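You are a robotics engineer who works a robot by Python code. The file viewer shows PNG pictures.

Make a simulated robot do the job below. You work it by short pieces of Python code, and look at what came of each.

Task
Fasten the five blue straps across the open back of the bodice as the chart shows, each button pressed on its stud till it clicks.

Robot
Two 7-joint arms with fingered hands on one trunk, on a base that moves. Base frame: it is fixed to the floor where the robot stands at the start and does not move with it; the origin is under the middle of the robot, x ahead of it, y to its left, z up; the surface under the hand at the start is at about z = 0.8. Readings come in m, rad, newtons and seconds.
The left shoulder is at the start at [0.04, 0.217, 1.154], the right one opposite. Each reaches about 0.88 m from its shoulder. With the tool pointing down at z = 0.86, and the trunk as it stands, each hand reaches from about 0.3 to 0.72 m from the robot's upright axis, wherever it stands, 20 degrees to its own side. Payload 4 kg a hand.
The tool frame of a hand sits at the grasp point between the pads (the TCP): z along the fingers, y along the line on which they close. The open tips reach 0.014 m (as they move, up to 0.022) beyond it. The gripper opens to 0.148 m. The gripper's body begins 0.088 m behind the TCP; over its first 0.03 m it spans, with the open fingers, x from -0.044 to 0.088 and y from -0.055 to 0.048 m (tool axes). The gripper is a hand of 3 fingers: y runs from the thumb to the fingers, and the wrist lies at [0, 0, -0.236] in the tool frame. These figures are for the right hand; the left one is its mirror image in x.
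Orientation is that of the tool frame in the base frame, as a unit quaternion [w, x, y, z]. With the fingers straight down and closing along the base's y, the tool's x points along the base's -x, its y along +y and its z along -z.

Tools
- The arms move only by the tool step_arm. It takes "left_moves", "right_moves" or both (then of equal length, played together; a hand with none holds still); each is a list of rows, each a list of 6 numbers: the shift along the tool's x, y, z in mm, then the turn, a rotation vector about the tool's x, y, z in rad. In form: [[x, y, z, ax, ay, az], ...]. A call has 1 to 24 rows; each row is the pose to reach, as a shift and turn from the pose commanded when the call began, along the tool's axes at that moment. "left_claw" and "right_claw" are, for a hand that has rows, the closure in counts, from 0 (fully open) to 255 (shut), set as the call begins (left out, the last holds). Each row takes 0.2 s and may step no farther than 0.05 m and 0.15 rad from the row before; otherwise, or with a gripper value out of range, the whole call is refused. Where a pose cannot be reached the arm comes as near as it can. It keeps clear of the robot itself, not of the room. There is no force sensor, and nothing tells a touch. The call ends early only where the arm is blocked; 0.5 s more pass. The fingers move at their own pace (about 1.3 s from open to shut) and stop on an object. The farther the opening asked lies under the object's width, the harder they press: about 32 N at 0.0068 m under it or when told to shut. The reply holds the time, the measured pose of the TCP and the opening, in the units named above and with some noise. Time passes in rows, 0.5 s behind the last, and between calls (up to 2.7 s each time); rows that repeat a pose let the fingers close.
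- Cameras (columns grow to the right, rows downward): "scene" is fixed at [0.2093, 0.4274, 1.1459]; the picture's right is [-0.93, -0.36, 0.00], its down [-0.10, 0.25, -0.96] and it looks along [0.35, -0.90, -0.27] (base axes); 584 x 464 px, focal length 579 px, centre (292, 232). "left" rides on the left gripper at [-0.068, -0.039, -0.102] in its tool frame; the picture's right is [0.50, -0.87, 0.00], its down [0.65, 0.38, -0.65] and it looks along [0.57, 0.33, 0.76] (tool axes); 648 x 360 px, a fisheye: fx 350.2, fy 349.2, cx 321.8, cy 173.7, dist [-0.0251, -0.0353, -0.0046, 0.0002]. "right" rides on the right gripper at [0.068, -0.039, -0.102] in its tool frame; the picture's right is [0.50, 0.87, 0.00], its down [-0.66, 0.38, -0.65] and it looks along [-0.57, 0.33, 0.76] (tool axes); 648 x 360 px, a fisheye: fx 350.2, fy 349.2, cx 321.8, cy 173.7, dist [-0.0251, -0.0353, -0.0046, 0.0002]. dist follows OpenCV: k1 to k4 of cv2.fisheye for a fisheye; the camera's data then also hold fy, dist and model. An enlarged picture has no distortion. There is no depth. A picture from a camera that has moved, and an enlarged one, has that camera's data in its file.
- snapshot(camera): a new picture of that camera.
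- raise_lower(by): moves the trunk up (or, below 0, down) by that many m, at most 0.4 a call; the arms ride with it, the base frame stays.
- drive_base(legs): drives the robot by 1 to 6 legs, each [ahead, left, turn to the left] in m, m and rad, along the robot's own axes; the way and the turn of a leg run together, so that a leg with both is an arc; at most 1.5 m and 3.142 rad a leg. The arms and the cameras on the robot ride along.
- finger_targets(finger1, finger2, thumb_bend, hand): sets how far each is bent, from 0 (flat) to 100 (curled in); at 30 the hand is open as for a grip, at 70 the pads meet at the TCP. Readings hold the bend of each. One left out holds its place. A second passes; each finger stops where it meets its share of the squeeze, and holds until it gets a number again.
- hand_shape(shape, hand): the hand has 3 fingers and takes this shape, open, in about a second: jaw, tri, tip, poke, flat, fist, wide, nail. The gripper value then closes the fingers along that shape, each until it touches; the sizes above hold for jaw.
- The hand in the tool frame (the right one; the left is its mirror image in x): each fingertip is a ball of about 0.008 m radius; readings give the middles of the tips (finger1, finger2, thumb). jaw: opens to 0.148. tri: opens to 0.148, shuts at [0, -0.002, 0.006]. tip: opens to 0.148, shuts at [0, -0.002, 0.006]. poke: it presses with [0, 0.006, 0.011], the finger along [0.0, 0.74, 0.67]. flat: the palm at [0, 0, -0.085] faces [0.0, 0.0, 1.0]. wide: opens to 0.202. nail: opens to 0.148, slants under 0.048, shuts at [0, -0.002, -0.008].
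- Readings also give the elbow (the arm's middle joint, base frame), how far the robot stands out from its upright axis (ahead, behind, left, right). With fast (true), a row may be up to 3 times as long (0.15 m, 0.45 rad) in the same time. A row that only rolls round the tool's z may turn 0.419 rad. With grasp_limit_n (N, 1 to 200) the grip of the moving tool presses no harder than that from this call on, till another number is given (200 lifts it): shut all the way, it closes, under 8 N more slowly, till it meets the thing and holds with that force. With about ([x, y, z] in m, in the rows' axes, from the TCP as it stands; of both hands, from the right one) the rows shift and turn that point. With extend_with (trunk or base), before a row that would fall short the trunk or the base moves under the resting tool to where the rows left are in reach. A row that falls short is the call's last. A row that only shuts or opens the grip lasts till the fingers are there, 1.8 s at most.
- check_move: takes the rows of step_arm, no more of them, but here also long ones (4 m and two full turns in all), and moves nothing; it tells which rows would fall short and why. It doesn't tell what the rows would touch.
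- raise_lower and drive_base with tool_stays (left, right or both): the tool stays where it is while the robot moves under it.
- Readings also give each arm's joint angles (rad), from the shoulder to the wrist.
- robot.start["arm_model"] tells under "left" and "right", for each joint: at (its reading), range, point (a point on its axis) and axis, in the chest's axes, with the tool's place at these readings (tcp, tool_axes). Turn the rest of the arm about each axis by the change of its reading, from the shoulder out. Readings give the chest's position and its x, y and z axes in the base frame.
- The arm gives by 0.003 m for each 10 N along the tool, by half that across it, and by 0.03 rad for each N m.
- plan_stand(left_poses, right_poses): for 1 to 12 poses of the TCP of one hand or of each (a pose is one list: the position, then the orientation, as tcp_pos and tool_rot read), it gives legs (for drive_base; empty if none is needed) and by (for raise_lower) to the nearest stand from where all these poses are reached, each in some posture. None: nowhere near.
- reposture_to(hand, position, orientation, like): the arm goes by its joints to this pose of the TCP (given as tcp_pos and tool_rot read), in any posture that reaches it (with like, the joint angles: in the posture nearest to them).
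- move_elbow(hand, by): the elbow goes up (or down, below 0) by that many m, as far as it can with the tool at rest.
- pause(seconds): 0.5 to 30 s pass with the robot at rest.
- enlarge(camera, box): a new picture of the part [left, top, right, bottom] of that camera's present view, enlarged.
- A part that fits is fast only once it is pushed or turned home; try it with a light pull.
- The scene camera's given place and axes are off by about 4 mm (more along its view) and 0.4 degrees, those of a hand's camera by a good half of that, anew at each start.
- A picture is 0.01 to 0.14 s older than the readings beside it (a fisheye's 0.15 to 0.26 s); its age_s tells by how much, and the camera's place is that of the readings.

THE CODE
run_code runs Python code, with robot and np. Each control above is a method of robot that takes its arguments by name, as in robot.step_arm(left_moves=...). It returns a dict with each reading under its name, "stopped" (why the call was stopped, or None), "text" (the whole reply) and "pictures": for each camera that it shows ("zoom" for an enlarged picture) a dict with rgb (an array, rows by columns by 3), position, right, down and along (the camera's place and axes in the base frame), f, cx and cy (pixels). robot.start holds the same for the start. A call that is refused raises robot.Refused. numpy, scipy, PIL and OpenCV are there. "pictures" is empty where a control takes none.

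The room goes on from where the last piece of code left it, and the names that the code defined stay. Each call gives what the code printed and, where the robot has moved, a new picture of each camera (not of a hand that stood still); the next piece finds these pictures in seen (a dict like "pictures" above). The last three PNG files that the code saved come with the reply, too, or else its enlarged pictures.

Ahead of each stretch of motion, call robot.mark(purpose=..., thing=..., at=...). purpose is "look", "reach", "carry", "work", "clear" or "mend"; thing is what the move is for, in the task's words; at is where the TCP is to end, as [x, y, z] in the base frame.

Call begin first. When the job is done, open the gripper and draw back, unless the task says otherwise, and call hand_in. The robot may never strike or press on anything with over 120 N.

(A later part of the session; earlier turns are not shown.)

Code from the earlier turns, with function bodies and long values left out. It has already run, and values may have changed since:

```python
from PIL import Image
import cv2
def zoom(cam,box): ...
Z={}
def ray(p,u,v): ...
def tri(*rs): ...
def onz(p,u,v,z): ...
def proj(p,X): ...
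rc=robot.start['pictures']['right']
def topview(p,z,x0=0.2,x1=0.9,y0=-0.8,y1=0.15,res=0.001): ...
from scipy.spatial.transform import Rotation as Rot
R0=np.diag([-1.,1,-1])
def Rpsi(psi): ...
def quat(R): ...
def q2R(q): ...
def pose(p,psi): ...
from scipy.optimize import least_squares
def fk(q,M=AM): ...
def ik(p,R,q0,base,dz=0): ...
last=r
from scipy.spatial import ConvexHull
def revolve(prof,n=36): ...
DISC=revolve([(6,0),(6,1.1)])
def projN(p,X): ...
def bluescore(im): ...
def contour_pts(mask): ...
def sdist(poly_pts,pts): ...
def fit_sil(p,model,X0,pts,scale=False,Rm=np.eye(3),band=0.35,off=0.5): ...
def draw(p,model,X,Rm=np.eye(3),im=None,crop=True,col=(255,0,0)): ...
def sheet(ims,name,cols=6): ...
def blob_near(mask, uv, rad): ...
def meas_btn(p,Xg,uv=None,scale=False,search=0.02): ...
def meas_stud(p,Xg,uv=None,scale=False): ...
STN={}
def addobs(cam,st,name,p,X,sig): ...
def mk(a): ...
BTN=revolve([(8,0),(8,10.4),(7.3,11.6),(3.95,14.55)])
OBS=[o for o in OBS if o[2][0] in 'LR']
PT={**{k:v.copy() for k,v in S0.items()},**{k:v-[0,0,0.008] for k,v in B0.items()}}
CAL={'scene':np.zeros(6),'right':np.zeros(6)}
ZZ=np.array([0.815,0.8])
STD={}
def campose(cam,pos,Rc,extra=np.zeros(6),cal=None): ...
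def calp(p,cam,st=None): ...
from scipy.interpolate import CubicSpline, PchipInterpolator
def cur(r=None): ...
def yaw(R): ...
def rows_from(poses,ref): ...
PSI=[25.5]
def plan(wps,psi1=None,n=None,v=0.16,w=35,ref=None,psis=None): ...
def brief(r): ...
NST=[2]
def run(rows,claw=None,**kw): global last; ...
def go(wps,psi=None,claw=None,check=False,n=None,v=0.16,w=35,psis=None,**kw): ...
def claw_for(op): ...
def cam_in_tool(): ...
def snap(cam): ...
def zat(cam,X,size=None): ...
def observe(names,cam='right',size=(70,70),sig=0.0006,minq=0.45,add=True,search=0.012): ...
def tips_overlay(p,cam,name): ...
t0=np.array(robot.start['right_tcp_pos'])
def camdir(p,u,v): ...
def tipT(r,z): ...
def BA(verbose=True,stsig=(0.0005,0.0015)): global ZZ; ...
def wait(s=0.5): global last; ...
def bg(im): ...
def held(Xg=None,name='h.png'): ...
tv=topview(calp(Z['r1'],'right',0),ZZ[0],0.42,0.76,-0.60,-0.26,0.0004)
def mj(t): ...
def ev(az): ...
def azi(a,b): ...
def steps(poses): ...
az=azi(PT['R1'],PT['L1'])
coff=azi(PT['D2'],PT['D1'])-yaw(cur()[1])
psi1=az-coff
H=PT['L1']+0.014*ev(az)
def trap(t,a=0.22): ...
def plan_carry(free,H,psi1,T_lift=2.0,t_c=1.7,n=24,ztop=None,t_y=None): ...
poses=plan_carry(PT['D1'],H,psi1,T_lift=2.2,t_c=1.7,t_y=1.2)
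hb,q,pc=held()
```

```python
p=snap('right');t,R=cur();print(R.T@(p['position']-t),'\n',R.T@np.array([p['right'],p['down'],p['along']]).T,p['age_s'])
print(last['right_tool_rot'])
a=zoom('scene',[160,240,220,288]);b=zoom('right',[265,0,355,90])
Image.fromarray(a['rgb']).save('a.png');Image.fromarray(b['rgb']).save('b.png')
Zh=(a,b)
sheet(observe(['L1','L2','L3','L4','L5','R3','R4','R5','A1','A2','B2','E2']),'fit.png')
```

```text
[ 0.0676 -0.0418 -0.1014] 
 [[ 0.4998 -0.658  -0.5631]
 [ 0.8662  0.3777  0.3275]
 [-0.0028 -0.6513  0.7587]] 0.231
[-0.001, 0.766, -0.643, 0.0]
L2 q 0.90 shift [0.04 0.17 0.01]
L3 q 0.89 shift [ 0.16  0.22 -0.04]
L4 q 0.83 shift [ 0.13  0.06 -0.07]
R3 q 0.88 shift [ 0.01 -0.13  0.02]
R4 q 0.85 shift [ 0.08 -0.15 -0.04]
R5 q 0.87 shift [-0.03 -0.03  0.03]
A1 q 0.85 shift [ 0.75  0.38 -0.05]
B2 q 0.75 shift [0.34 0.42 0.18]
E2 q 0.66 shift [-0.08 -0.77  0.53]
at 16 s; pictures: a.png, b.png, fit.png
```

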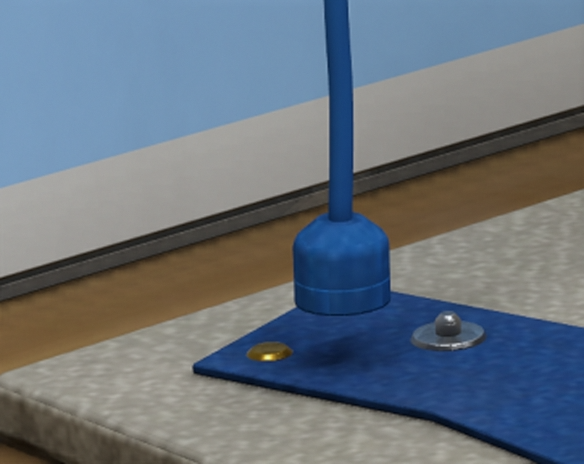

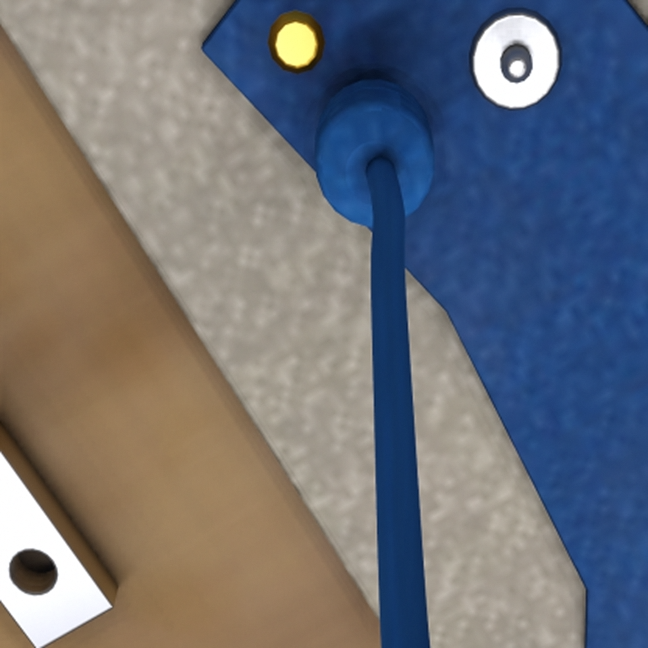

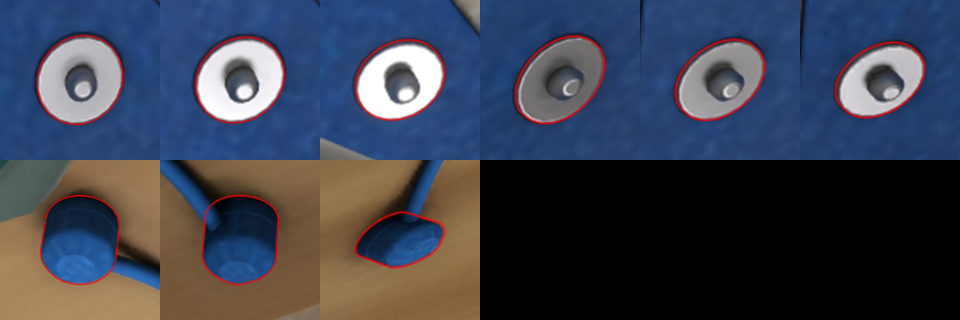

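```python
BA(1)
a,b=calp(Zh[0],'scene'),calp(Zh[1],'right',NST[0])
X,res=tri(ray(a,341,216),ray(b,378,168));print('top of loose button',X,res,'base z',X[2]-0.0145,'cloth',ZZ[0])
def held(name='h.png',hz=0.0163):
    p=zoom('right',[266,75,386,195]);pc=calp(p,'right',NST[0])
    Rc=np.array([pc['right'],pc['down'],pc['along']]).T
    t,R=tool_from_cam(p)
    m=cv2.GaussianBlur(bg(pc['rgb']),(0,0),1)>0.15
    X,q,sz=fit_sil(pc,BTN,t+R@np.array([0,0,hz]),contour_pts(m),Rm=R@R0,band=0.15)
    o=pc['position'];d=X-o;X=o+d*((t+R[:,2]*hz-o)@R[:,2])/(d@R[:,2])
    Image.fromarray(draw(pc,BTN,X,R@R0,crop=False)).save(name)
    return R.T@(X-t),q,X
CT=np.array([0.0682,-0.0392,-0.1014]);RCT=Rot.from_matrix(np.array([[0.5,-0.6547,-0.5669],[0.8660,0.378,0.3273],[0,-0.6547,0.7559]])).as_matrix()
def tool_from_cam(p):
    Rc=np.array([p['right'],p['down'],p['along']]).T;R=Rot.from_matrix(Rc@RCT.T).as_matrix()
    return np.array(p['position'])-R@CT,R
print('tcp from camera',tool_from_cam(snap('right'))[0],'reading',cur()[0])
print('start',tool_from_cam(rc)[0],t0,'st3',tool_from_cam(Z['tips'])[0])
print(held())
```

```text
scene [-5.875   3.4351  5.9727 -6.775  -2.0409 -0.8204] 
right [-2.1166  1.993  -2.4928  0.8657  2.6093  1.8602] sd [0.4318 0.3952 0.6267 1.3366 1.6014 1.4621] 
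z [0.8118 0.7981] [0.5633 0.5881] rms 0.6569844542015327
worst [(('right', 4, 'B2'), 2.2), (('right', 2, 'A2'), 1.4), (('right', 2, 'L2'), 1.3), (('right', 2, 'A1'), 1.3)]
top of loose button [ 0.6887 -0.3448  0.8382] [0.33 0.33] base z 0.8236772918720866 cloth 0.8117660906083451
tcp from camera [ 0.6864 -0.3481  1.0247] reading [ 0.6838 -0.3486  1.025 ]
start [ 0.3467 -0.3997  1.0965] [ 0.3471 -0.399   1.0986] st3 [ 0.352  -0.5302  0.8142]
(array([-0.0007, -0.0003,  0.0163]), np.float64(0.3825988027927066), array([ 0.6866, -0.3474,  1.0084]))
at 16 s; pictures: h.png
```

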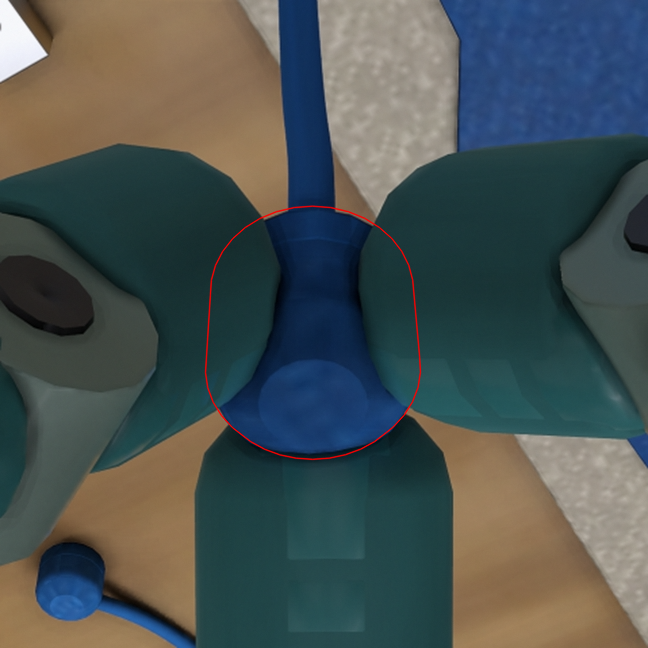

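```python
def cur(r=None):
    if r is not None: return np.array(r['right_tcp_pos']),q2R(r['right_tool_rot'])
    return tool_from_cam(snap('right'))
def brief(r):
    p,R=cur(r);c,Rc=cur()
    print('t',r['time_s'],'tcp',p,'cam-tcp',c,'yaw %.1f'%yaw(Rc),'z-axis',Rc[:,2],'open',r['right_opening'],'stopped',r['stopped'])
    print('  tips',r['right_fingertips'],'q',r['right_joint angles'],'trunk',r['trunk travel left (down, up)'])
def plan_lay(F,ztouch,end,psi1,bow,T1=1.6,T2=2.6,hbv=np.zeros(3)):
    """F: landing place of the loose button; end: TCP at the end; bow: sideways swing (vector)"""
    p0,Rr=cur();y0=yaw(Rr);y0+=360*np.round((PSI[0]-y0)/360)
    top=np.r_[F[:2],ztouch-0.002]-np.r_[(Rr@hbv)[:2],0]
    c=np.r_[top[:2],F[2]+0.0163];v=np.array(end)-c;r1=np.linalg.norm(v);r0=top[2]-c[2]
    u=np.r_[v[:2],0];u/=np.linalg.norm(u);th1=np.arctan2(v@u,v[2])
    out=[];n=int(round((T1+T2)/0.2));tilt=Rot.from_matrix(Rr@Rpsi(y0).T).as_rotvec()
    for t in np.arange(1,n+1)*0.2:
        if t<=T1+1e-6:
            p=p0+(top-p0)*mj(t/T1);p[2]=p0[2]+(top[2]-p0[2])*(0.5-0.5*np.cos(np.pi*t/T1))**1.5;a=0
        else:
            a=0.5-0.5*np.cos(np.pi*(t-T1)/T2);th=th1*a
            rr=r0+(r1-r0)*(0.35*a+0.65*min(1,a*2.5)*a**0.3)
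            b=np.array(bow)*np.sin(np.pi*a);rr=np.sqrt(rr**2-b@b)
            p=c+rr*(np.sin(th)*u+np.cos(th)*np.array([0,0,1.]))+b
        out.append((p,Rot.from_rotvec(tilt*(1-t/(T1+T2))).as_matrix()@Rpsi(y0+(psi1-y0)*a)))
    return out
azL=azi(PT['L5'],PT['L1']);nL=ev(azL-90);azR=azi(PT['R5'],PT['R1']);nR=ev(azR+90)
F=(PT['L1']+PT['L2'])/2+0.007*nL
hb=np.array([-0.0007,-0.0003,0.0163])
def over(k,psi,h,hb): return PT[k]+[0,0,h]-Rpsi(psi)@hb
poses=plan_lay(F,1.0127,over('R1',85,0.025,hb),85,0.04*ev(az-90),hbv=hb)
print(F,steps(poses))
for p,R in poses: print(p,round(yaw(R)),round(np.linalg.norm(p-F-[0,0,0.0163])*1e3))
rows=rows_from(poses,cur())
print(robot.check_move(right_moves=rows)['text'])
```

```text
[ 0.654  -0.367   0.8118] (np.float64(0.028906566624648668), np.float64(0.03148472789280903))
[ 0.6859 -0.3484  1.0246] 100 200
[ 0.683  -0.3501  1.0239] 100 199
[ 0.6774 -0.3535  1.0223] 100 196
[ 0.6701 -0.3579  1.0197] 100 193
[ 0.6627 -0.3623  1.0166] 100 189
[ 0.6571 -0.3657  1.0137] 100 186
[ 0.6543 -0.3674  1.0115] 100 183
[ 0.6538 -0.3677  1.0107] 100 183
[ 0.6547 -0.372   1.0104] 100 182
[ 0.6574 -0.3845  1.0086] 99 181
[ 0.6616 -0.4038  1.0038] 98 180
[ 0.6664 -0.4274  0.9941] 97 177
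[ 0.6701 -0.4518  0.9791] 95 174
[ 0.6707 -0.4739  0.9606] 93 171
[ 0.6666 -0.4933  0.9413] 92 170
[ 0.6581 -0.5078  0.9205] 90 168
[ 0.6471 -0.5171  0.8998] 88 166
[ 0.6363 -0.5216  0.8809] 87 164
[ 0.6277 -0.5228  0.8659] 86 162
[ 0.6223 -0.5226  0.8563] 85 161
[ 0.6205 -0.5223  0.8531] 85 161
every row is in reach
right fingertips at the last pose, as now bent (base frame): [[0.611, -0.531, 0.851], [0.614, -0.513, 0.851], [0.631, -0.523, 0.85]]
at 16 s; pictures: scene
```

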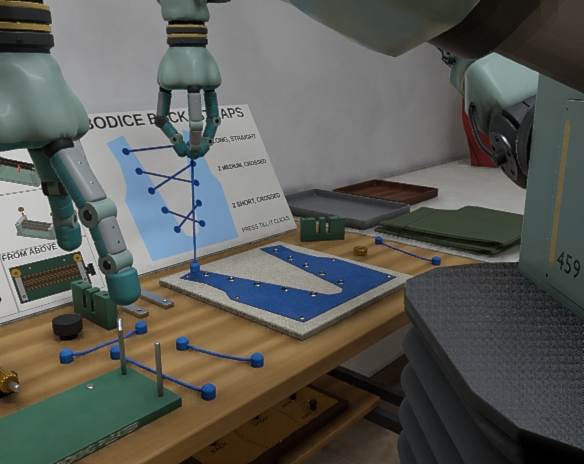

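```python
def plan_lay(F,ztouch,end,psi1,bow,T1=1.8,T2=2.6,hbv=np.zeros(3),ex=3):
    p0,Rr=cur();y0=yaw(Rr);y0+=360*np.round((PSI[0]-y0)/360)
    top=np.r_[F[:2],ztouch-0.002]-np.r_[(Rr@hbv)[:2],0]
    c=np.r_[top[:2],F[2]+0.0163];v=np.array(end)-c;r1=np.linalg.norm(v);r0=top[2]-c[2]
    u=np.r_[v[:2],0];u/=np.linalg.norm(u);th1=np.arctan2(v@u,v[2])
    out=[];n=int(round((T1+T2)/0.2));tilt=Rot.from_matrix(Rr@Rpsi(y0).T).as_rotvec()
    for t in np.arange(1,n+1)*0.2:
        if t<=T1+1e-6:
            p=p0+(top-p0)*mj(t/T1);p[2]=p0[2]+(top[2]-p0[2])*(0.5-0.5*np.cos(np.pi*t/T1))**ex;a=0
        else:
            a=0.5-0.5*np.cos(np.pi*(t-T1)/T2);th=th1*a
            rr=r0+(r1-r0)*(0.35*a+0.65*min(1,a*2.5)*a**0.3)
            b=np.array(bow)*np.sin(np.pi*a);rr=np.sqrt(rr**2-b@b)
            p=c+rr*(np.sin(th)*u+np.cos(th)*np.array([0,0,1.]))+b
        out.append((p,Rot.from_rotvec(tilt*(1-t/(T1+T2))).as_matrix()@Rpsi(y0+(psi1-y0)*a)))
    return out
poses=plan_lay(F,1.0127,over('R1',85,0.025,hb),85,0.04*ev(az-90),hbv=hb)
robot.mark(purpose='carry',thing='long strap',at=list(over('R1',85,0.002,hb)))
r=run(rows_from(poses,cur()));PSI[0]=85
Z['s']=zoom('scene',[170,200,330,328]);Image.fromarray(Z['s']['rgb']).save('a.png')
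Z['h']=zoom('right',[266,45,386,165]);Image.fromarray(Z['h']['rgb']).save('b.png')
```

```text
t 22.3 tcp [ 0.6177 -0.5207  0.8552] cam-tcp [ 0.6173 -0.5209  0.8531] yaw 85.2 z-axis [-0.0042  0.0008 -1.    ] open 0.014 stopped None
  tips [[0.0098, 0.0054, 0.0042], [-0.0095, 0.0055, 0.0047], [-0.0004, -0.0132, 0.0053]] q [0.031, 1.922, -0.456, 1.557, -1.578, 1.395, -0.051] trunk [-0.245, 0.261]
at 22 s; pictures: scene, right, a.png, b.png
```

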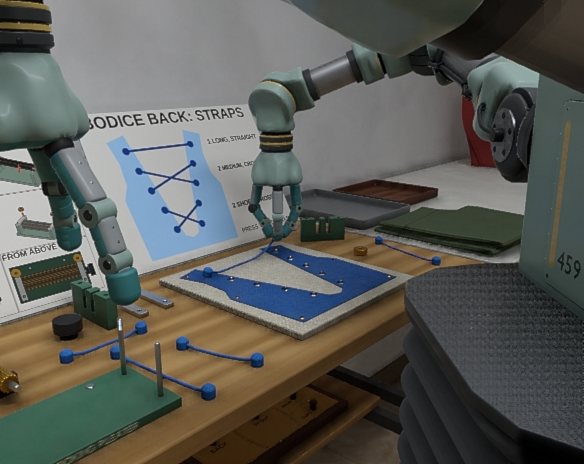

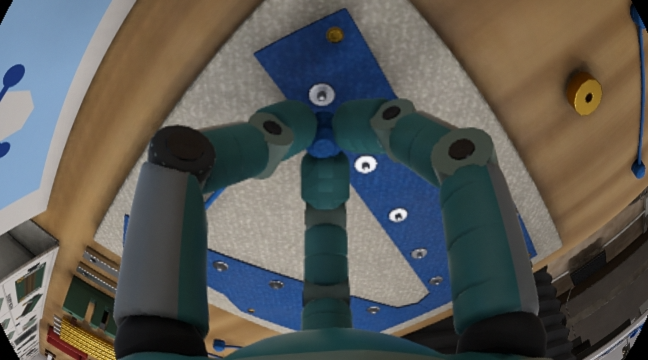

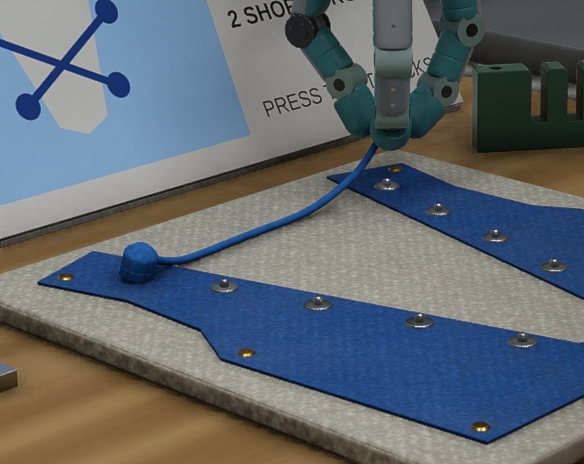

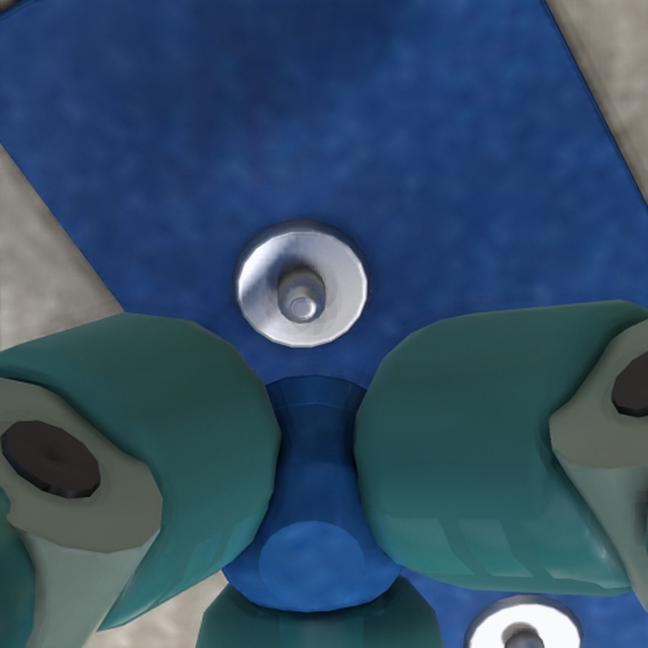

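```python
a=zoom('scene',[178,248,238,296]);pc=calp(a,'scene');im=draw(pc,DISC,PT['L1'],crop=False);im=draw(pc,DISC,PT['L2'],im=im,crop=False);Image.fromarray(im).save('a.png')
print(proj(calp(snap('right'),'right'),PT['L1']))
b=zoom('right',[100,170,260,330]);Image.fromarray(b['rgb']).save('b.png')
sheet(observe(['R1','R2','R3','R4','R5','L1','L2','L3','L4','L5','E1','E2']),'fit.png')
```

```text
[159.8675 244.3602]
R1 q 0.79 shift [-1.66 -0.43  0.16]
R2 q 0.82 shift [-1.37 -0.64  0.24]
R3 q 0.92 shift [-1.08 -0.76  0.17]
R4 q 0.83 shift [-1.   -0.87  0.11]
R5 q 0.76 shift [-0.88 -0.86  0.09]
L2 q 0.83 shift [-1.97 -0.58 -0.62]
L3 q 0.86 shift [-1.62 -0.73 -0.41]
L5 q 0.85 shift [-1.2  -0.92 -0.17]
E1 q 0.79 shift [-0.57  0.6   0.31]
E2 q 0.74 shift [-0.16  0.24  0.25]
at 22 s; pictures: a.png, b.png, fit.png
```

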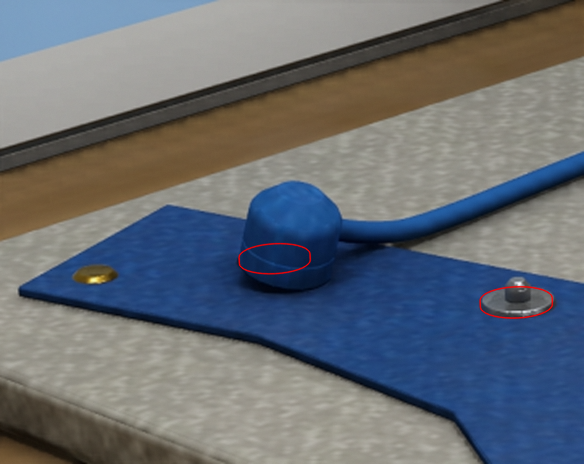

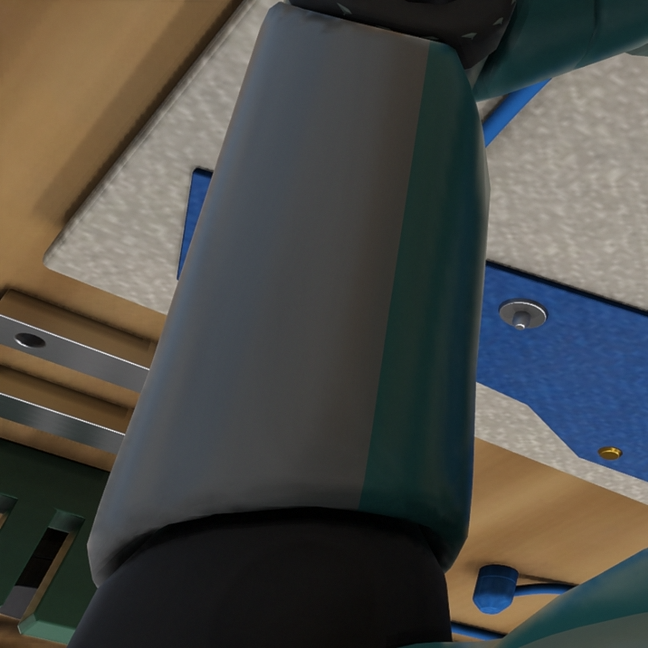

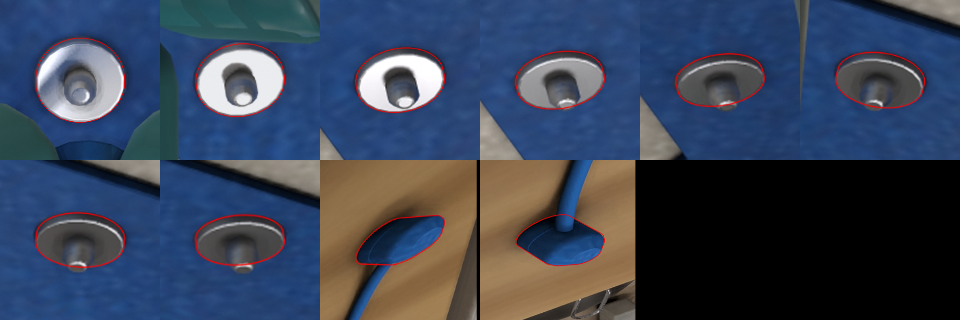

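```python
OBS=[o for o in OBS if not(o[0]=='right' and o[1]==NST[0])];STN.pop(('right',NST[0]),None)
from scipy.optimize import minimize
def grads(im,s=1.2):
    f=np.log(im.astype('f4')+12)
    f=cv2.GaussianBlur(f,(0,0),s)
    return cv2.Sobel(f,cv2.CV_32F,1,0,ksize=3)/8,cv2.Sobel(f,cv2.CV_32F,0,1,ksize=3)/8
ang=np.linspace(0,2*np.pi,120,endpoint=False)
def btn_curves(pc,X,Rm):
    P=[];N=[];W=[]
    def add(uv,keep,w):
        t=np.roll(uv,-1,0)-np.roll(uv,1,0);n=np.c_[t[:,1],-t[:,0]];n/=np.linalg.norm(n,axis=1)[:,None]+1e-9
        P.append(uv[keep]);N.append(n[keep]);W.append(np.full(keep.sum(),w))
    rad=np.c_[np.cos(ang),np.sin(ang),0*ang]@Rm.T;v=pc['position']-X;v/=np.linalg.norm(v)
    add(projN(pc,X+rad*0.00395+Rm[:,2]*0.01455),np.ones(120,bool),0.5)
    add(projN(pc,X+rad*0.008+Rm[:,2]*0.004),rad@v>0.25*np.linalg.norm(np.cross(v,Rm[:,2])),0.3)
    uv=projN(pc,X+BTN@Rm.T);h=uv[ConvexHull(uv).vertices];h=np.vstack([h,h[:1]])
    s=np.r_[0,np.cumsum(np.linalg.norm(np.diff(h,axis=0),axis=1))];ss=np.linspace(0,s[-1],200,endpoint=False)
    add(np.c_[np.interp(ss,s,h[:,0]),np.interp(ss,s,h[:,1])],np.ones(200,bool),1.0)
    return np.vstack(P),np.vstack(N),np.concatenate(W)
def edge_fit(pc,X0,Rm0=np.eye(3),rng=1.5,tilt=False,plane=np.array([0,0,1.]),name=None,maskteal=True):
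    im=pc['rgb'];sz=0.008*pc['f']/np.linalg.norm(X0-pc['position'])
    ok=(cv2.GaussianBlur(bg(im),(0,0),1)>0.12).astype('u1')
    ok=cv2.dilate(ok,np.ones((5,5),'u1')).astype('f4') if maskteal else np.ones(im.shape[:2],'f4')
    e1=np.cross(plane,[1,0,0.]);e1/=np.linalg.norm(e1);e2=np.cross(plane,e1)
    def un(a):
        Rm=(Rot.from_rotvec((a[2]*e1+a[3]*e2)*0.1).as_matrix() if len(a)>2 else np.eye(3))@Rm0
        return X0+(a[0]*e1+a[1]*e2)*1e-3,Rm
    def samp(G,P): return cv2.remap(G,(P[:,:1]-.5).astype('f4'),(P[:,1:]-.5).astype('f4'),cv2.INTER_LINEAR)[:,0]
    def score(P,N,W,g,s):
        d=np.linalg.norm(samp(g[0],P)*N[:,:1]+samp(g[1],P)*N[:,1:],axis=1)*s
        return (np.tanh(d/0.12)*W*samp(ok,P)).sum()/W.sum()
    s1=max(1.2,sz*0.035);g=grads(im,s1);P,N,W=btn_curves(pc,X0,Rm0);c0=projN(pc,X0+Rm0[:,2]*0.007)
    best=max(((score(P+projN(pc,un([i,j])[0]+Rm0[:,2]*0.007)-c0,N,W,g,s1),i,j) for i in np.arange(-rng,rng+.01,0.25) for j in np.arange(-rng,rng+.01,0.25)))
    a=np.array(list(best[1:])+([0,0] if tilt else []))
    for s in (s1,max(1.2,s1/2)):
        g=grads(im,s)
        o=minimize(lambda a:-score(*btn_curves(pc,*un(a)),g,s),a,method='Nelder-Mead',options=dict(initial_simplex=np.vstack([a,a+0.25*np.eye(len(a))]),xatol=0.01,fatol=1e-4));a=o.x
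    X,Rm=un(a)
    if name:
        out=im.copy()
        for u,v in btn_curves(pc,X,Rm)[0][::3]: cv2.circle(out,(int(u),int(v)),1,(255,60,0),-1)
        Image.fromarray(out).save(name)
    return X,Rm,-o.fun
def held(p=None,name='h.png',hb0=None,tilt=False):
    p=zoom('right',[266,45,386,165]) if p is None else p
    pc=calp(p,'right');t,R=tool_from_cam(p);hb0=hb if hb0 is None else hb0
    X,Rm,q=edge_fit(pc,t+R@hb0,R@R0,tilt=tilt,plane=-R[:,2],name=name)
    return R.T@(X-t),Rm[:,2],q,pc
h1,ax,q,pc=held(Z['h']);print(h1,ax,q)
h2,ax,q,pc=held(Z['h'],name='h2.png',tilt=True);print(h2,ax,q)
def stud_here(k,pc):
    X,q,sz=meas_stud(pc,PT[k]);Xs,qs,_=meas_stud(pc,PT[k],scale=True)
    o=pc['position'];Xp=o+(X-o)*(ZZ[0]-o[2])/(X[2]-o[2])
    return Xp,q,Xs
print(stud_here('R1',pc),PT['R1'])
```

```text
[-0.001  -0.0003  0.0163] [ 0.0042 -0.0008  1.    ] 0.42670273543467235
[-0.001  -0.0003  0.0163] [ 0.0099 -0.0109  0.9999] 0.43250919829139534
(array([ 0.6192, -0.522 ,  0.8118]), np.float64(0.8062030310216532), array([ 0.6194, -0.5224,  0.8127])) [ 0.6209 -0.5216  0.8118]
at 22 s; pictures: h.png, h2.png
```

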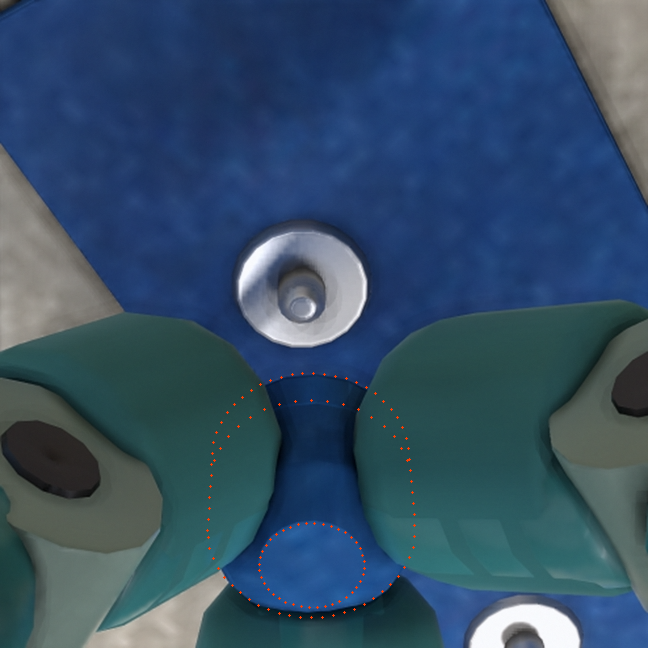

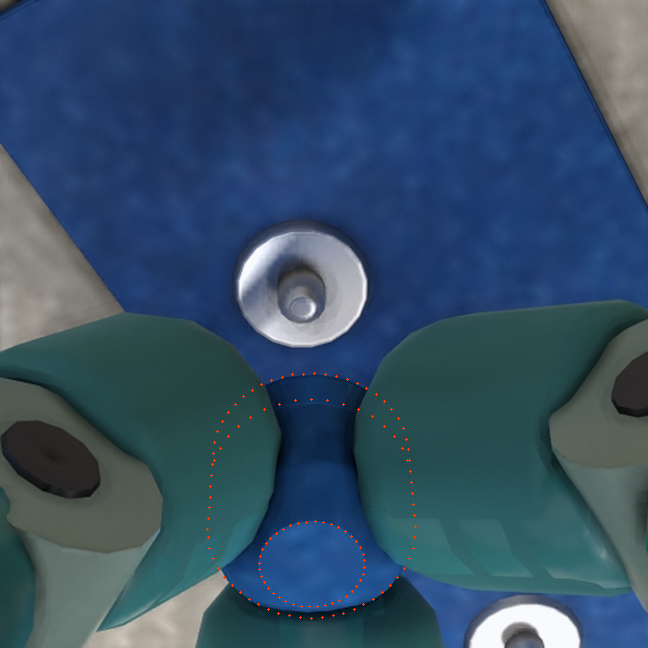

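```python
def nudge(ds,claw=None,**kw):
    """rows as base-frame shifts (mm) from the commanded pose"""
    R=cur()[1];return run([[float(a) for a in R.T@np.array(d,float)]+[0,0,0] for d in ds],claw,**kw)
def locate(names,keep=True):
    """pose of the hand camera against the known studs, from this station's pictures"""
    global OBS
    n0=len(OBS);ims=observe(names,minq=0.6);new=OBS[n0:];key=('right',NST[0]);pos,Rc=STN[key]
    def f(x):
        o,R=campose('right',pos,Rc,x);out=[x/np.array([0.0015]*3+[0.003]*3)]
        for _,_,n,d,sig in new:
            v=R.T@(PT[n]-o);out.append((v/np.linalg.norm(v)-d)/np.hypot(sig,0.00012/np.linalg.norm(v)))
        return np.concatenate(out)
    s=least_squares(f,np.zeros(6),x_scale=1e-3,loss='soft_l1',f_scale=2);STD[key]=s.x
    print('station delta',s.x*1e3,'res',np.round(np.linalg.norm(f(s.x)[6:].reshape(-1,3),axis=1),1))
    if not keep: OBS=OBS[:n0]
    return ims
def true_tool():
    p=snap('right');pos,Rc=np.array(p['position']),np.array([p['right'],p['down'],p['along']]).T
    o,R=campose('right',pos,Rc,STD.get(('right',NST[0]),np.zeros(6)))
    Rn=R@Rot.from_rotvec(CAL['right'][3:]).as_matrix().T;on=o-Rn@CAL['right'][:3]
    Rt=Rot.from_matrix(Rn@RCT.T).as_matrix();return on-Rt@CT,Rt
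def aim(k,names,tilt=False):
    global hb
    ims=locate(names);p=zoom('right',[266,45,386,165])
    hb,ax,q,_=held(p,tilt=tilt);t,R=true_tool();B=t+R@hb
    Xp,qs,Xs=stud_here(k,calp(p,'right',NST[0]))
    print('held',hb*1e3,'axis',ax,'q %.2f'%q,'| true tool',t,'| stud here',Xp,'q %.2f'%qs,'map',PT[k])
    d=((Xp if qs>0.45 else PT[k])-B)*1e3;print('to stud (mm)',d);return d
ALL=['R1','R2','R3','R4','R5','L1','L2','L3','L4','L5']
r=nudge([[2,-1.5,-2.5],[2.5,-1.9,-4],[2.5,-1.9,-4],[2.5,-1.9,-4]])
d=aim('R1',[k for k in ALL if k!='L1'])
```

```text
t 23.8 tcp [ 0.6207 -0.5234  0.8496] cam-tcp [ 0.621  -0.5242  0.8494] yaw 85.3 z-axis [-0.0025  0.0004 -1.    ] open 0.014 stopped None
  tips [[0.0098, 0.0054, 0.0042], [-0.0095, 0.0055, 0.0047], [-0.0004, -0.0132, 0.0053]] q [0.016, 1.911, -0.443, 1.541, -1.583, 1.395, -0.058] trunk [-0.245, 0.261]
R2 q 0.77 shift [-0.41 -1.25 -0.68]
R3 q 0.90 shift [-0.4  -1.21 -0.77]
R4 q 0.77 shift [-0.55 -1.28 -0.82]
R5 q 0.75 shift [-0.57 -1.24 -0.83]
L2 q 0.84 shift [-0.69 -0.73 -1.09]
L3 q 0.84 shift [-0.57 -0.79 -1.05]
L5 q 0.81 shift [-0.7  -1.03 -0.97]
station delta [-0.7381  1.0424  0.022  -0.6004 -0.8716  0.4169] res [0.1 0.3 0.3 0.1 0.4 0.5 0.1]
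held [-0.9797 -0.298  16.3   ] axis [ 0.0025 -0.0004  1.    ] q 0.43 | true tool [ 0.6214 -0.5231  0.8501] | stud here [ 0.6209 -0.5215  0.8118] q 0.49 map [ 0.6209 -0.5216  0.8118]
to stud (mm) [ -0.8653   0.6433 -22.0587]
at 24 s; pictures: scene, right, h.png
```

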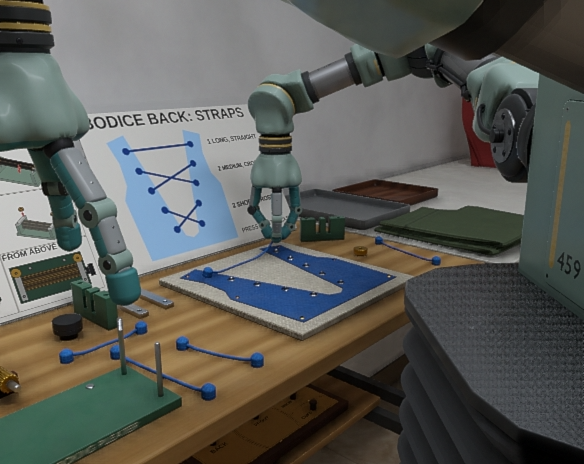

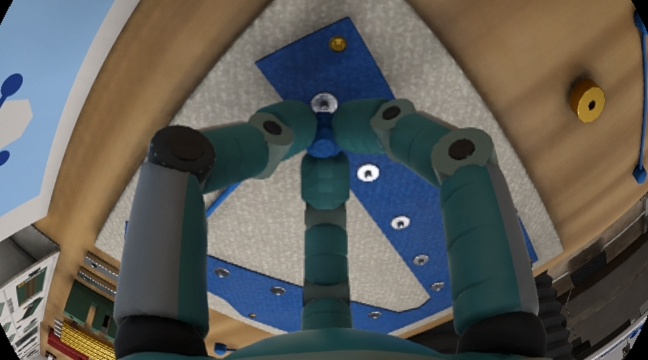

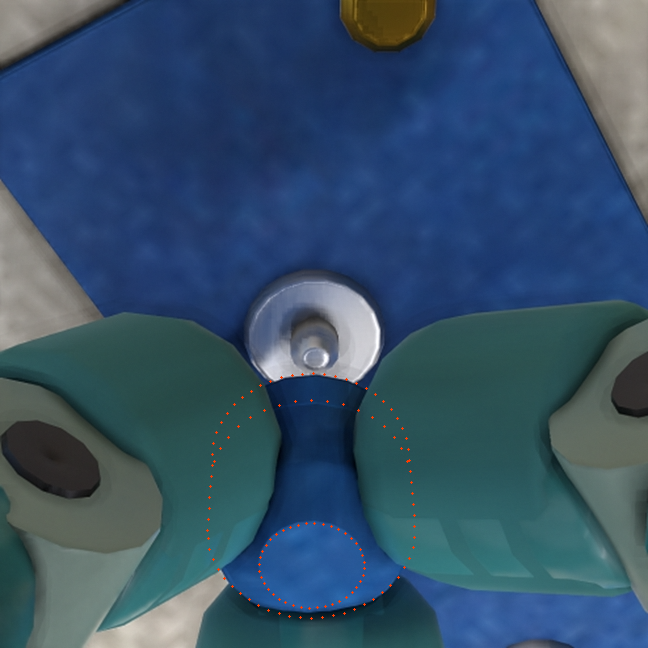

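```python
robot.mark(purpose='work',thing='button of the long strap on the top right stud',at=list(over('R1',85,0.0012,hb)))
dx,dy=d[:2];z0=true_tool()[0][2];CMDZ=z0
r=nudge([[dx,dy,-5],[dx,dy,-12],[dx,dy,-17],[dx,dy,-20],[dx,dy,-23],[dx,dy,-25],[dx,dy,-25],[dx,dy,-25]]);CMDZ-=0.025
def seat(k,names):
    global hb
    locate(names,keep=False);p=zoom('right',[266,45,386,165]);hb2,ax,q,_=held(p,tilt=True);t,R=true_tool();B=t+R@hb2
    print('held',hb2*1e3,'axis',ax,'| true tool',t,'cmd z %.4f'%CMDZ,'| button-stud (mm)',(B-PT[k])*1e3)
    s=zat('scene',PT[k]+[0,0,0.008],(60,48));pc=calp(s,'scene')
    Image.fromarray(draw(pc,BTN,PT[k]+[0,0,0.0012],crop=False)).save('a.png')
seat('R1',[k for k in ALL if k not in('L1','R1')])
```

```text
t 25.6 tcp [ 0.6196 -0.5225  0.8287] cam-tcp [ 0.6209 -0.5224  0.8277] yaw 85.3 z-axis [ 0.0009 -0.0012 -1.    ] open 0.014 stopped None
  tips [[0.0096, 0.0053, 0.0031], [-0.0084, 0.0064, 0.0038], [0.0, -0.0128, 0.0044]] q [-0.003, 1.876, -0.449, 1.546, -1.606, 1.353, -0.024] trunk [-0.245, 0.261]
R2 q 0.83 shift [ 0.24 -0.56 -0.61]
R3 q 0.86 shift [ 0.22 -0.58 -0.82]
R4 q 0.73 shift [ 0.09 -0.64 -0.95]
R5 q 0.74 shift [ 0.04 -0.66 -1.07]
L2 q 0.78 shift [-0.3  -0.51 -0.93]
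L3 q 0.84 shift [-0.11 -0.52 -0.97]
station delta [ 0.0331  0.6358 -0.6988 -0.8245 -0.8099  1.408 ] res [0.2 0.2 0.2 0.2 0.3 0.3]
held [-1.0227  0.2769 16.3   ] axis [-0.0006  0.005   1.    ] | true tool [ 0.6209 -0.5223  0.8287] cmd z 0.8251 | button-stud (mm) [-0.1738  0.3644  0.6288]
at 26 s; pictures: scene, right, h.png, a.png
```

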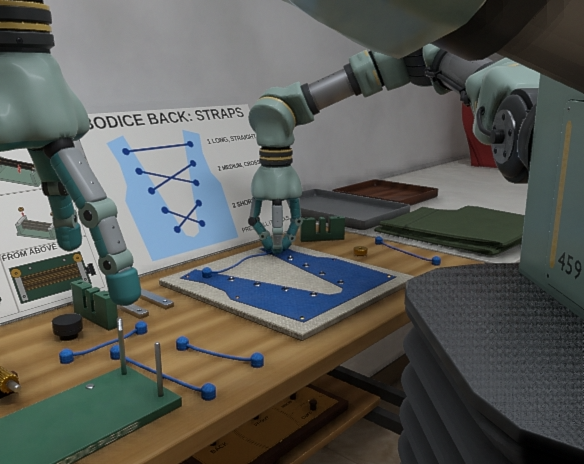

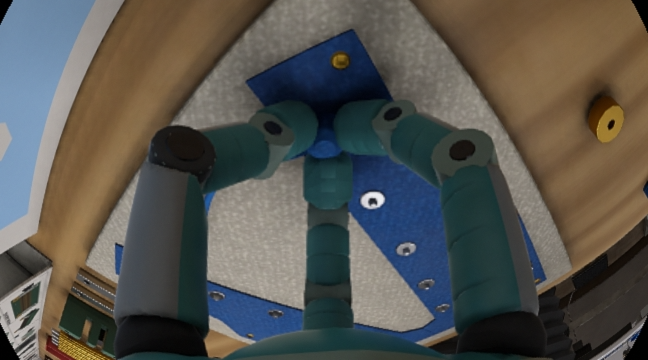

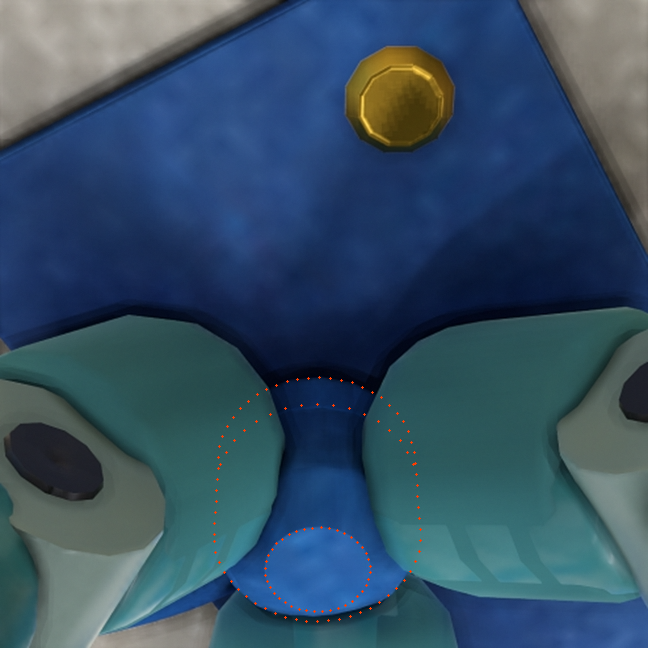

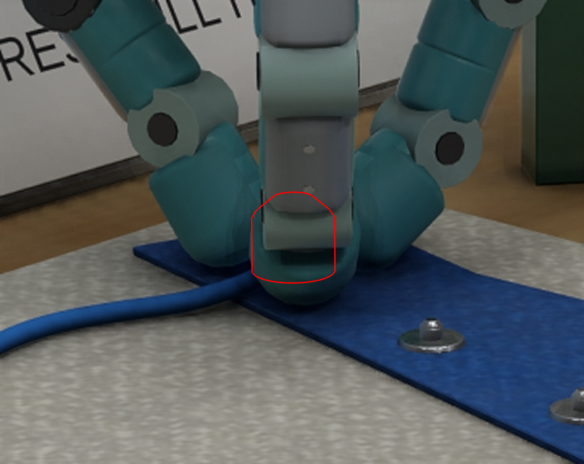

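```python
r=nudge([[0,0,-2.5],[0,0,-4.5],[0,0,-4.5],[0,0,-4.5]]);CMDZ-=0.0045
seat('R1',[k for k in ALL if k not in('L1','R1')])
```

```text
t 26.5 tcp [ 0.6198 -0.5224  0.8283] cam-tcp [ 0.6205 -0.5209  0.8279] yaw 85.2 z-axis [ 0.0034 -0.0006 -1.    ] open 0.0144 stopped None
  tips [[0.0096, 0.0053, 0.0031], [-0.0084, 0.0064, 0.0038], [0.0, -0.0128, 0.0044]] q [-0.009, 1.873, -0.443, 1.543, -1.609, 1.351, -0.023] trunk [-0.245, 0.261]
R2 q 0.86 shift [-0.    0.65  0.53]
R3 q 0.89 shift [0.15 0.57 0.44]
R4 q 0.78 shift [0.15 0.46 0.4 ]
R5 q 0.73 shift [0.18 0.44 0.37]
L2 q 0.77 shift [-0.54  0.2   0.5 ]
L3 q 0.85 shift [-0.19  0.19  0.49]
station delta [ 0.2064 -0.7488 -0.9935  0.9174 -0.4261  0.8792] res [0.  0.3 0.1 0.1 0.5 0.3]
held [-1.271   0.5831 16.3   ] axis [0.0009 0.0013 1.    ] | true tool [ 0.621  -0.5222  0.8281] cmd z 0.8206 | button-stud (mm) [-0.3497  0.7381  0.0633]
at 27 s; pictures: scene, h.png, a.png
```

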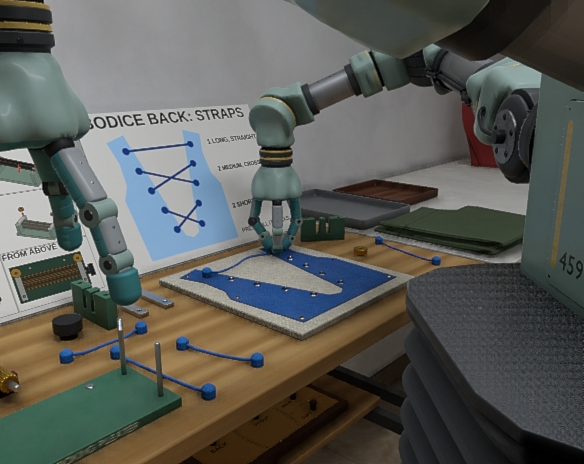

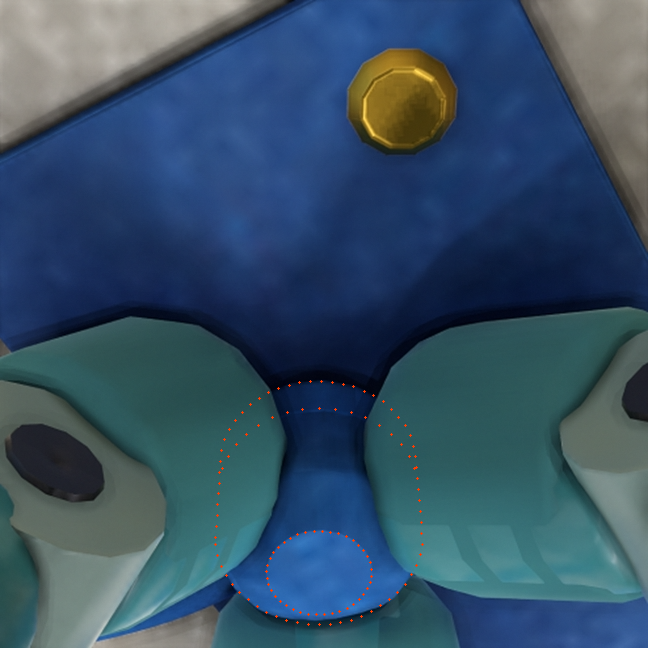

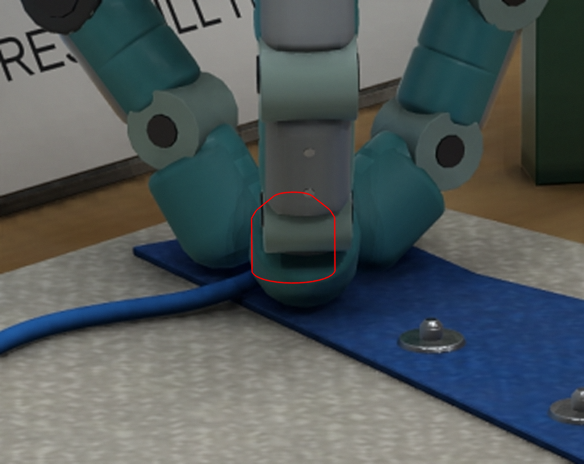

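```python
r=nudge([[0,0,5],[0,0,8.7],[0,0,10.5],[0,0,12.2],[0,0,12.2],[0,0,12.2]],claw=255,grasp_limit_n=4);CMDZ+=0.0122
def btn_on(k,names,box=[266,45,386,165],name='h.png'):
    locate(names,keep=False);p=zoom('right',box);pc=calp(p,'right',NST[0]);t,R=true_tool()
    X,Rm,q=edge_fit(pc,PT[k]+[0,0,0.0012],rng=3,name=name)
    o=pc['position'];d=X+[0,0,0.01]-o;dh=d[:2]/np.linalg.norm(d[:2]);e=(X-PT[k])[:2]
    print('true tool',t,'cmd z %.4f'%CMDZ,'| off if seated (mm)',e*1e3,'= lift of %.2f mm'%((e@dh)*-d[2]/np.linalg.norm(d[:2])*1e3),'q %.2f'%q)
btn_on('R1',[k for k in ALL if k not in('L1','R1')])
s=zat('scene',PT['R1']+[0,0,0.008],(60,48));Image.fromarray(draw(calp(s,'scene'),BTN,PT['R1']+[0,0,0.0012],crop=False)).save('a.png')
```

```text
t 28.3 tcp [ 0.6189 -0.5231  0.8321] cam-tcp [ 0.6205 -0.5222  0.8307] yaw 85.2 z-axis [-0.0042  0.002  -1.    ] open 0.0126 stopped None
  tips [[0.0116, 0.0067, 0.0061], [-0.0104, 0.0068, 0.0056], [0.0007, -0.0147, 0.006]] q [0.0, 1.883, -0.449, 1.548, -1.6, 1.361, -0.03] trunk [-0.245, 0.261]
R2 q 0.87 shift [-0.1  -0.07  0.01]
R3 q 0.90 shift [-0.02 -0.05 -0.04]
R4 q 0.75 shift [-0.06 -0.11 -0.06]
R5 q 0.73 shift [-0.05 -0.08 -0.03]
L2 q 0.80 shift [-0.5  -0.14 -0.16]
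L3 q 0.86 shift [-0.23 -0.12 -0.09]
station delta [-0.1004  0.0835 -0.6042  0.7464 -0.5729  0.1242] res [0.1 0.3 0.1 0.2 0.5 0.4]
true tool [ 0.6208 -0.5225  0.8311] cmd z 0.8328 | off if seated (mm) [-0.0245 -0.034 ] = lift of -0.03 mm q 0.50
at 28 s; pictures: scene, right, h.png, a.png
```

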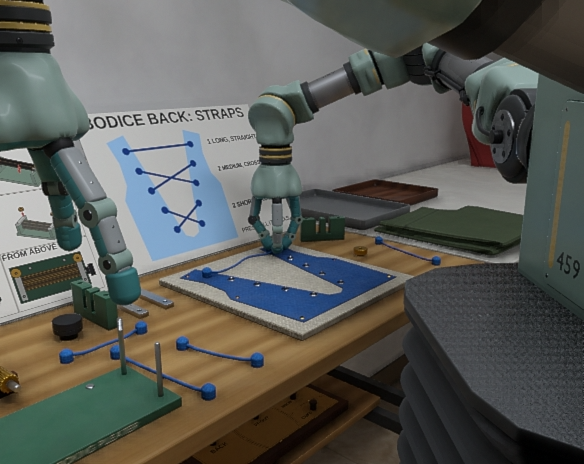

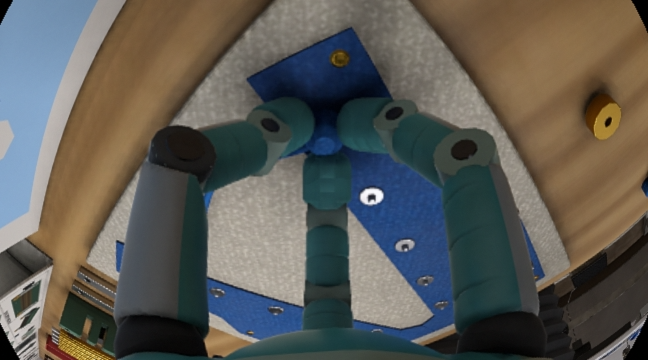

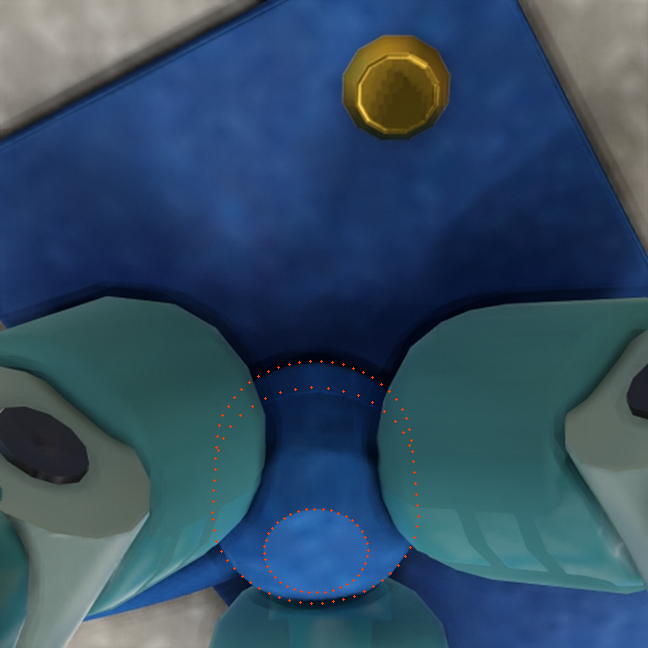

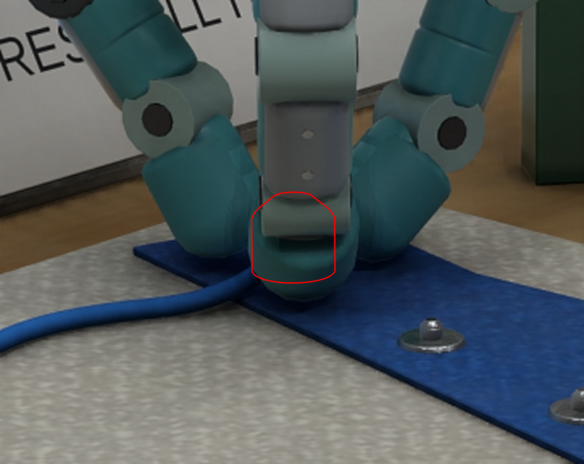

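```python
def board_view(name='t1.png',dz=0.0):
    s=zoom('scene',[160,225,400,345]);pc=calp(s,'scene')
    Image.fromarray(topview(pc,ZZ[0]+dz,0.40,0.76,-0.60,-0.26,0.0005)).save(name);return s
s=board_view(dz=0.001)
a=zoom('scene',[178,248,238,296]);pc=calp(a,'scene');im=draw(pc,DISC,PT['L1'],crop=False);Image.fromarray(im).save('a.png')
print(onz(pc,287,272,ZZ[0]+0.001))
```

```text
[ 0.6729 -0.356   0.8128]
at 28 s; pictures: t1.png, a.png
```

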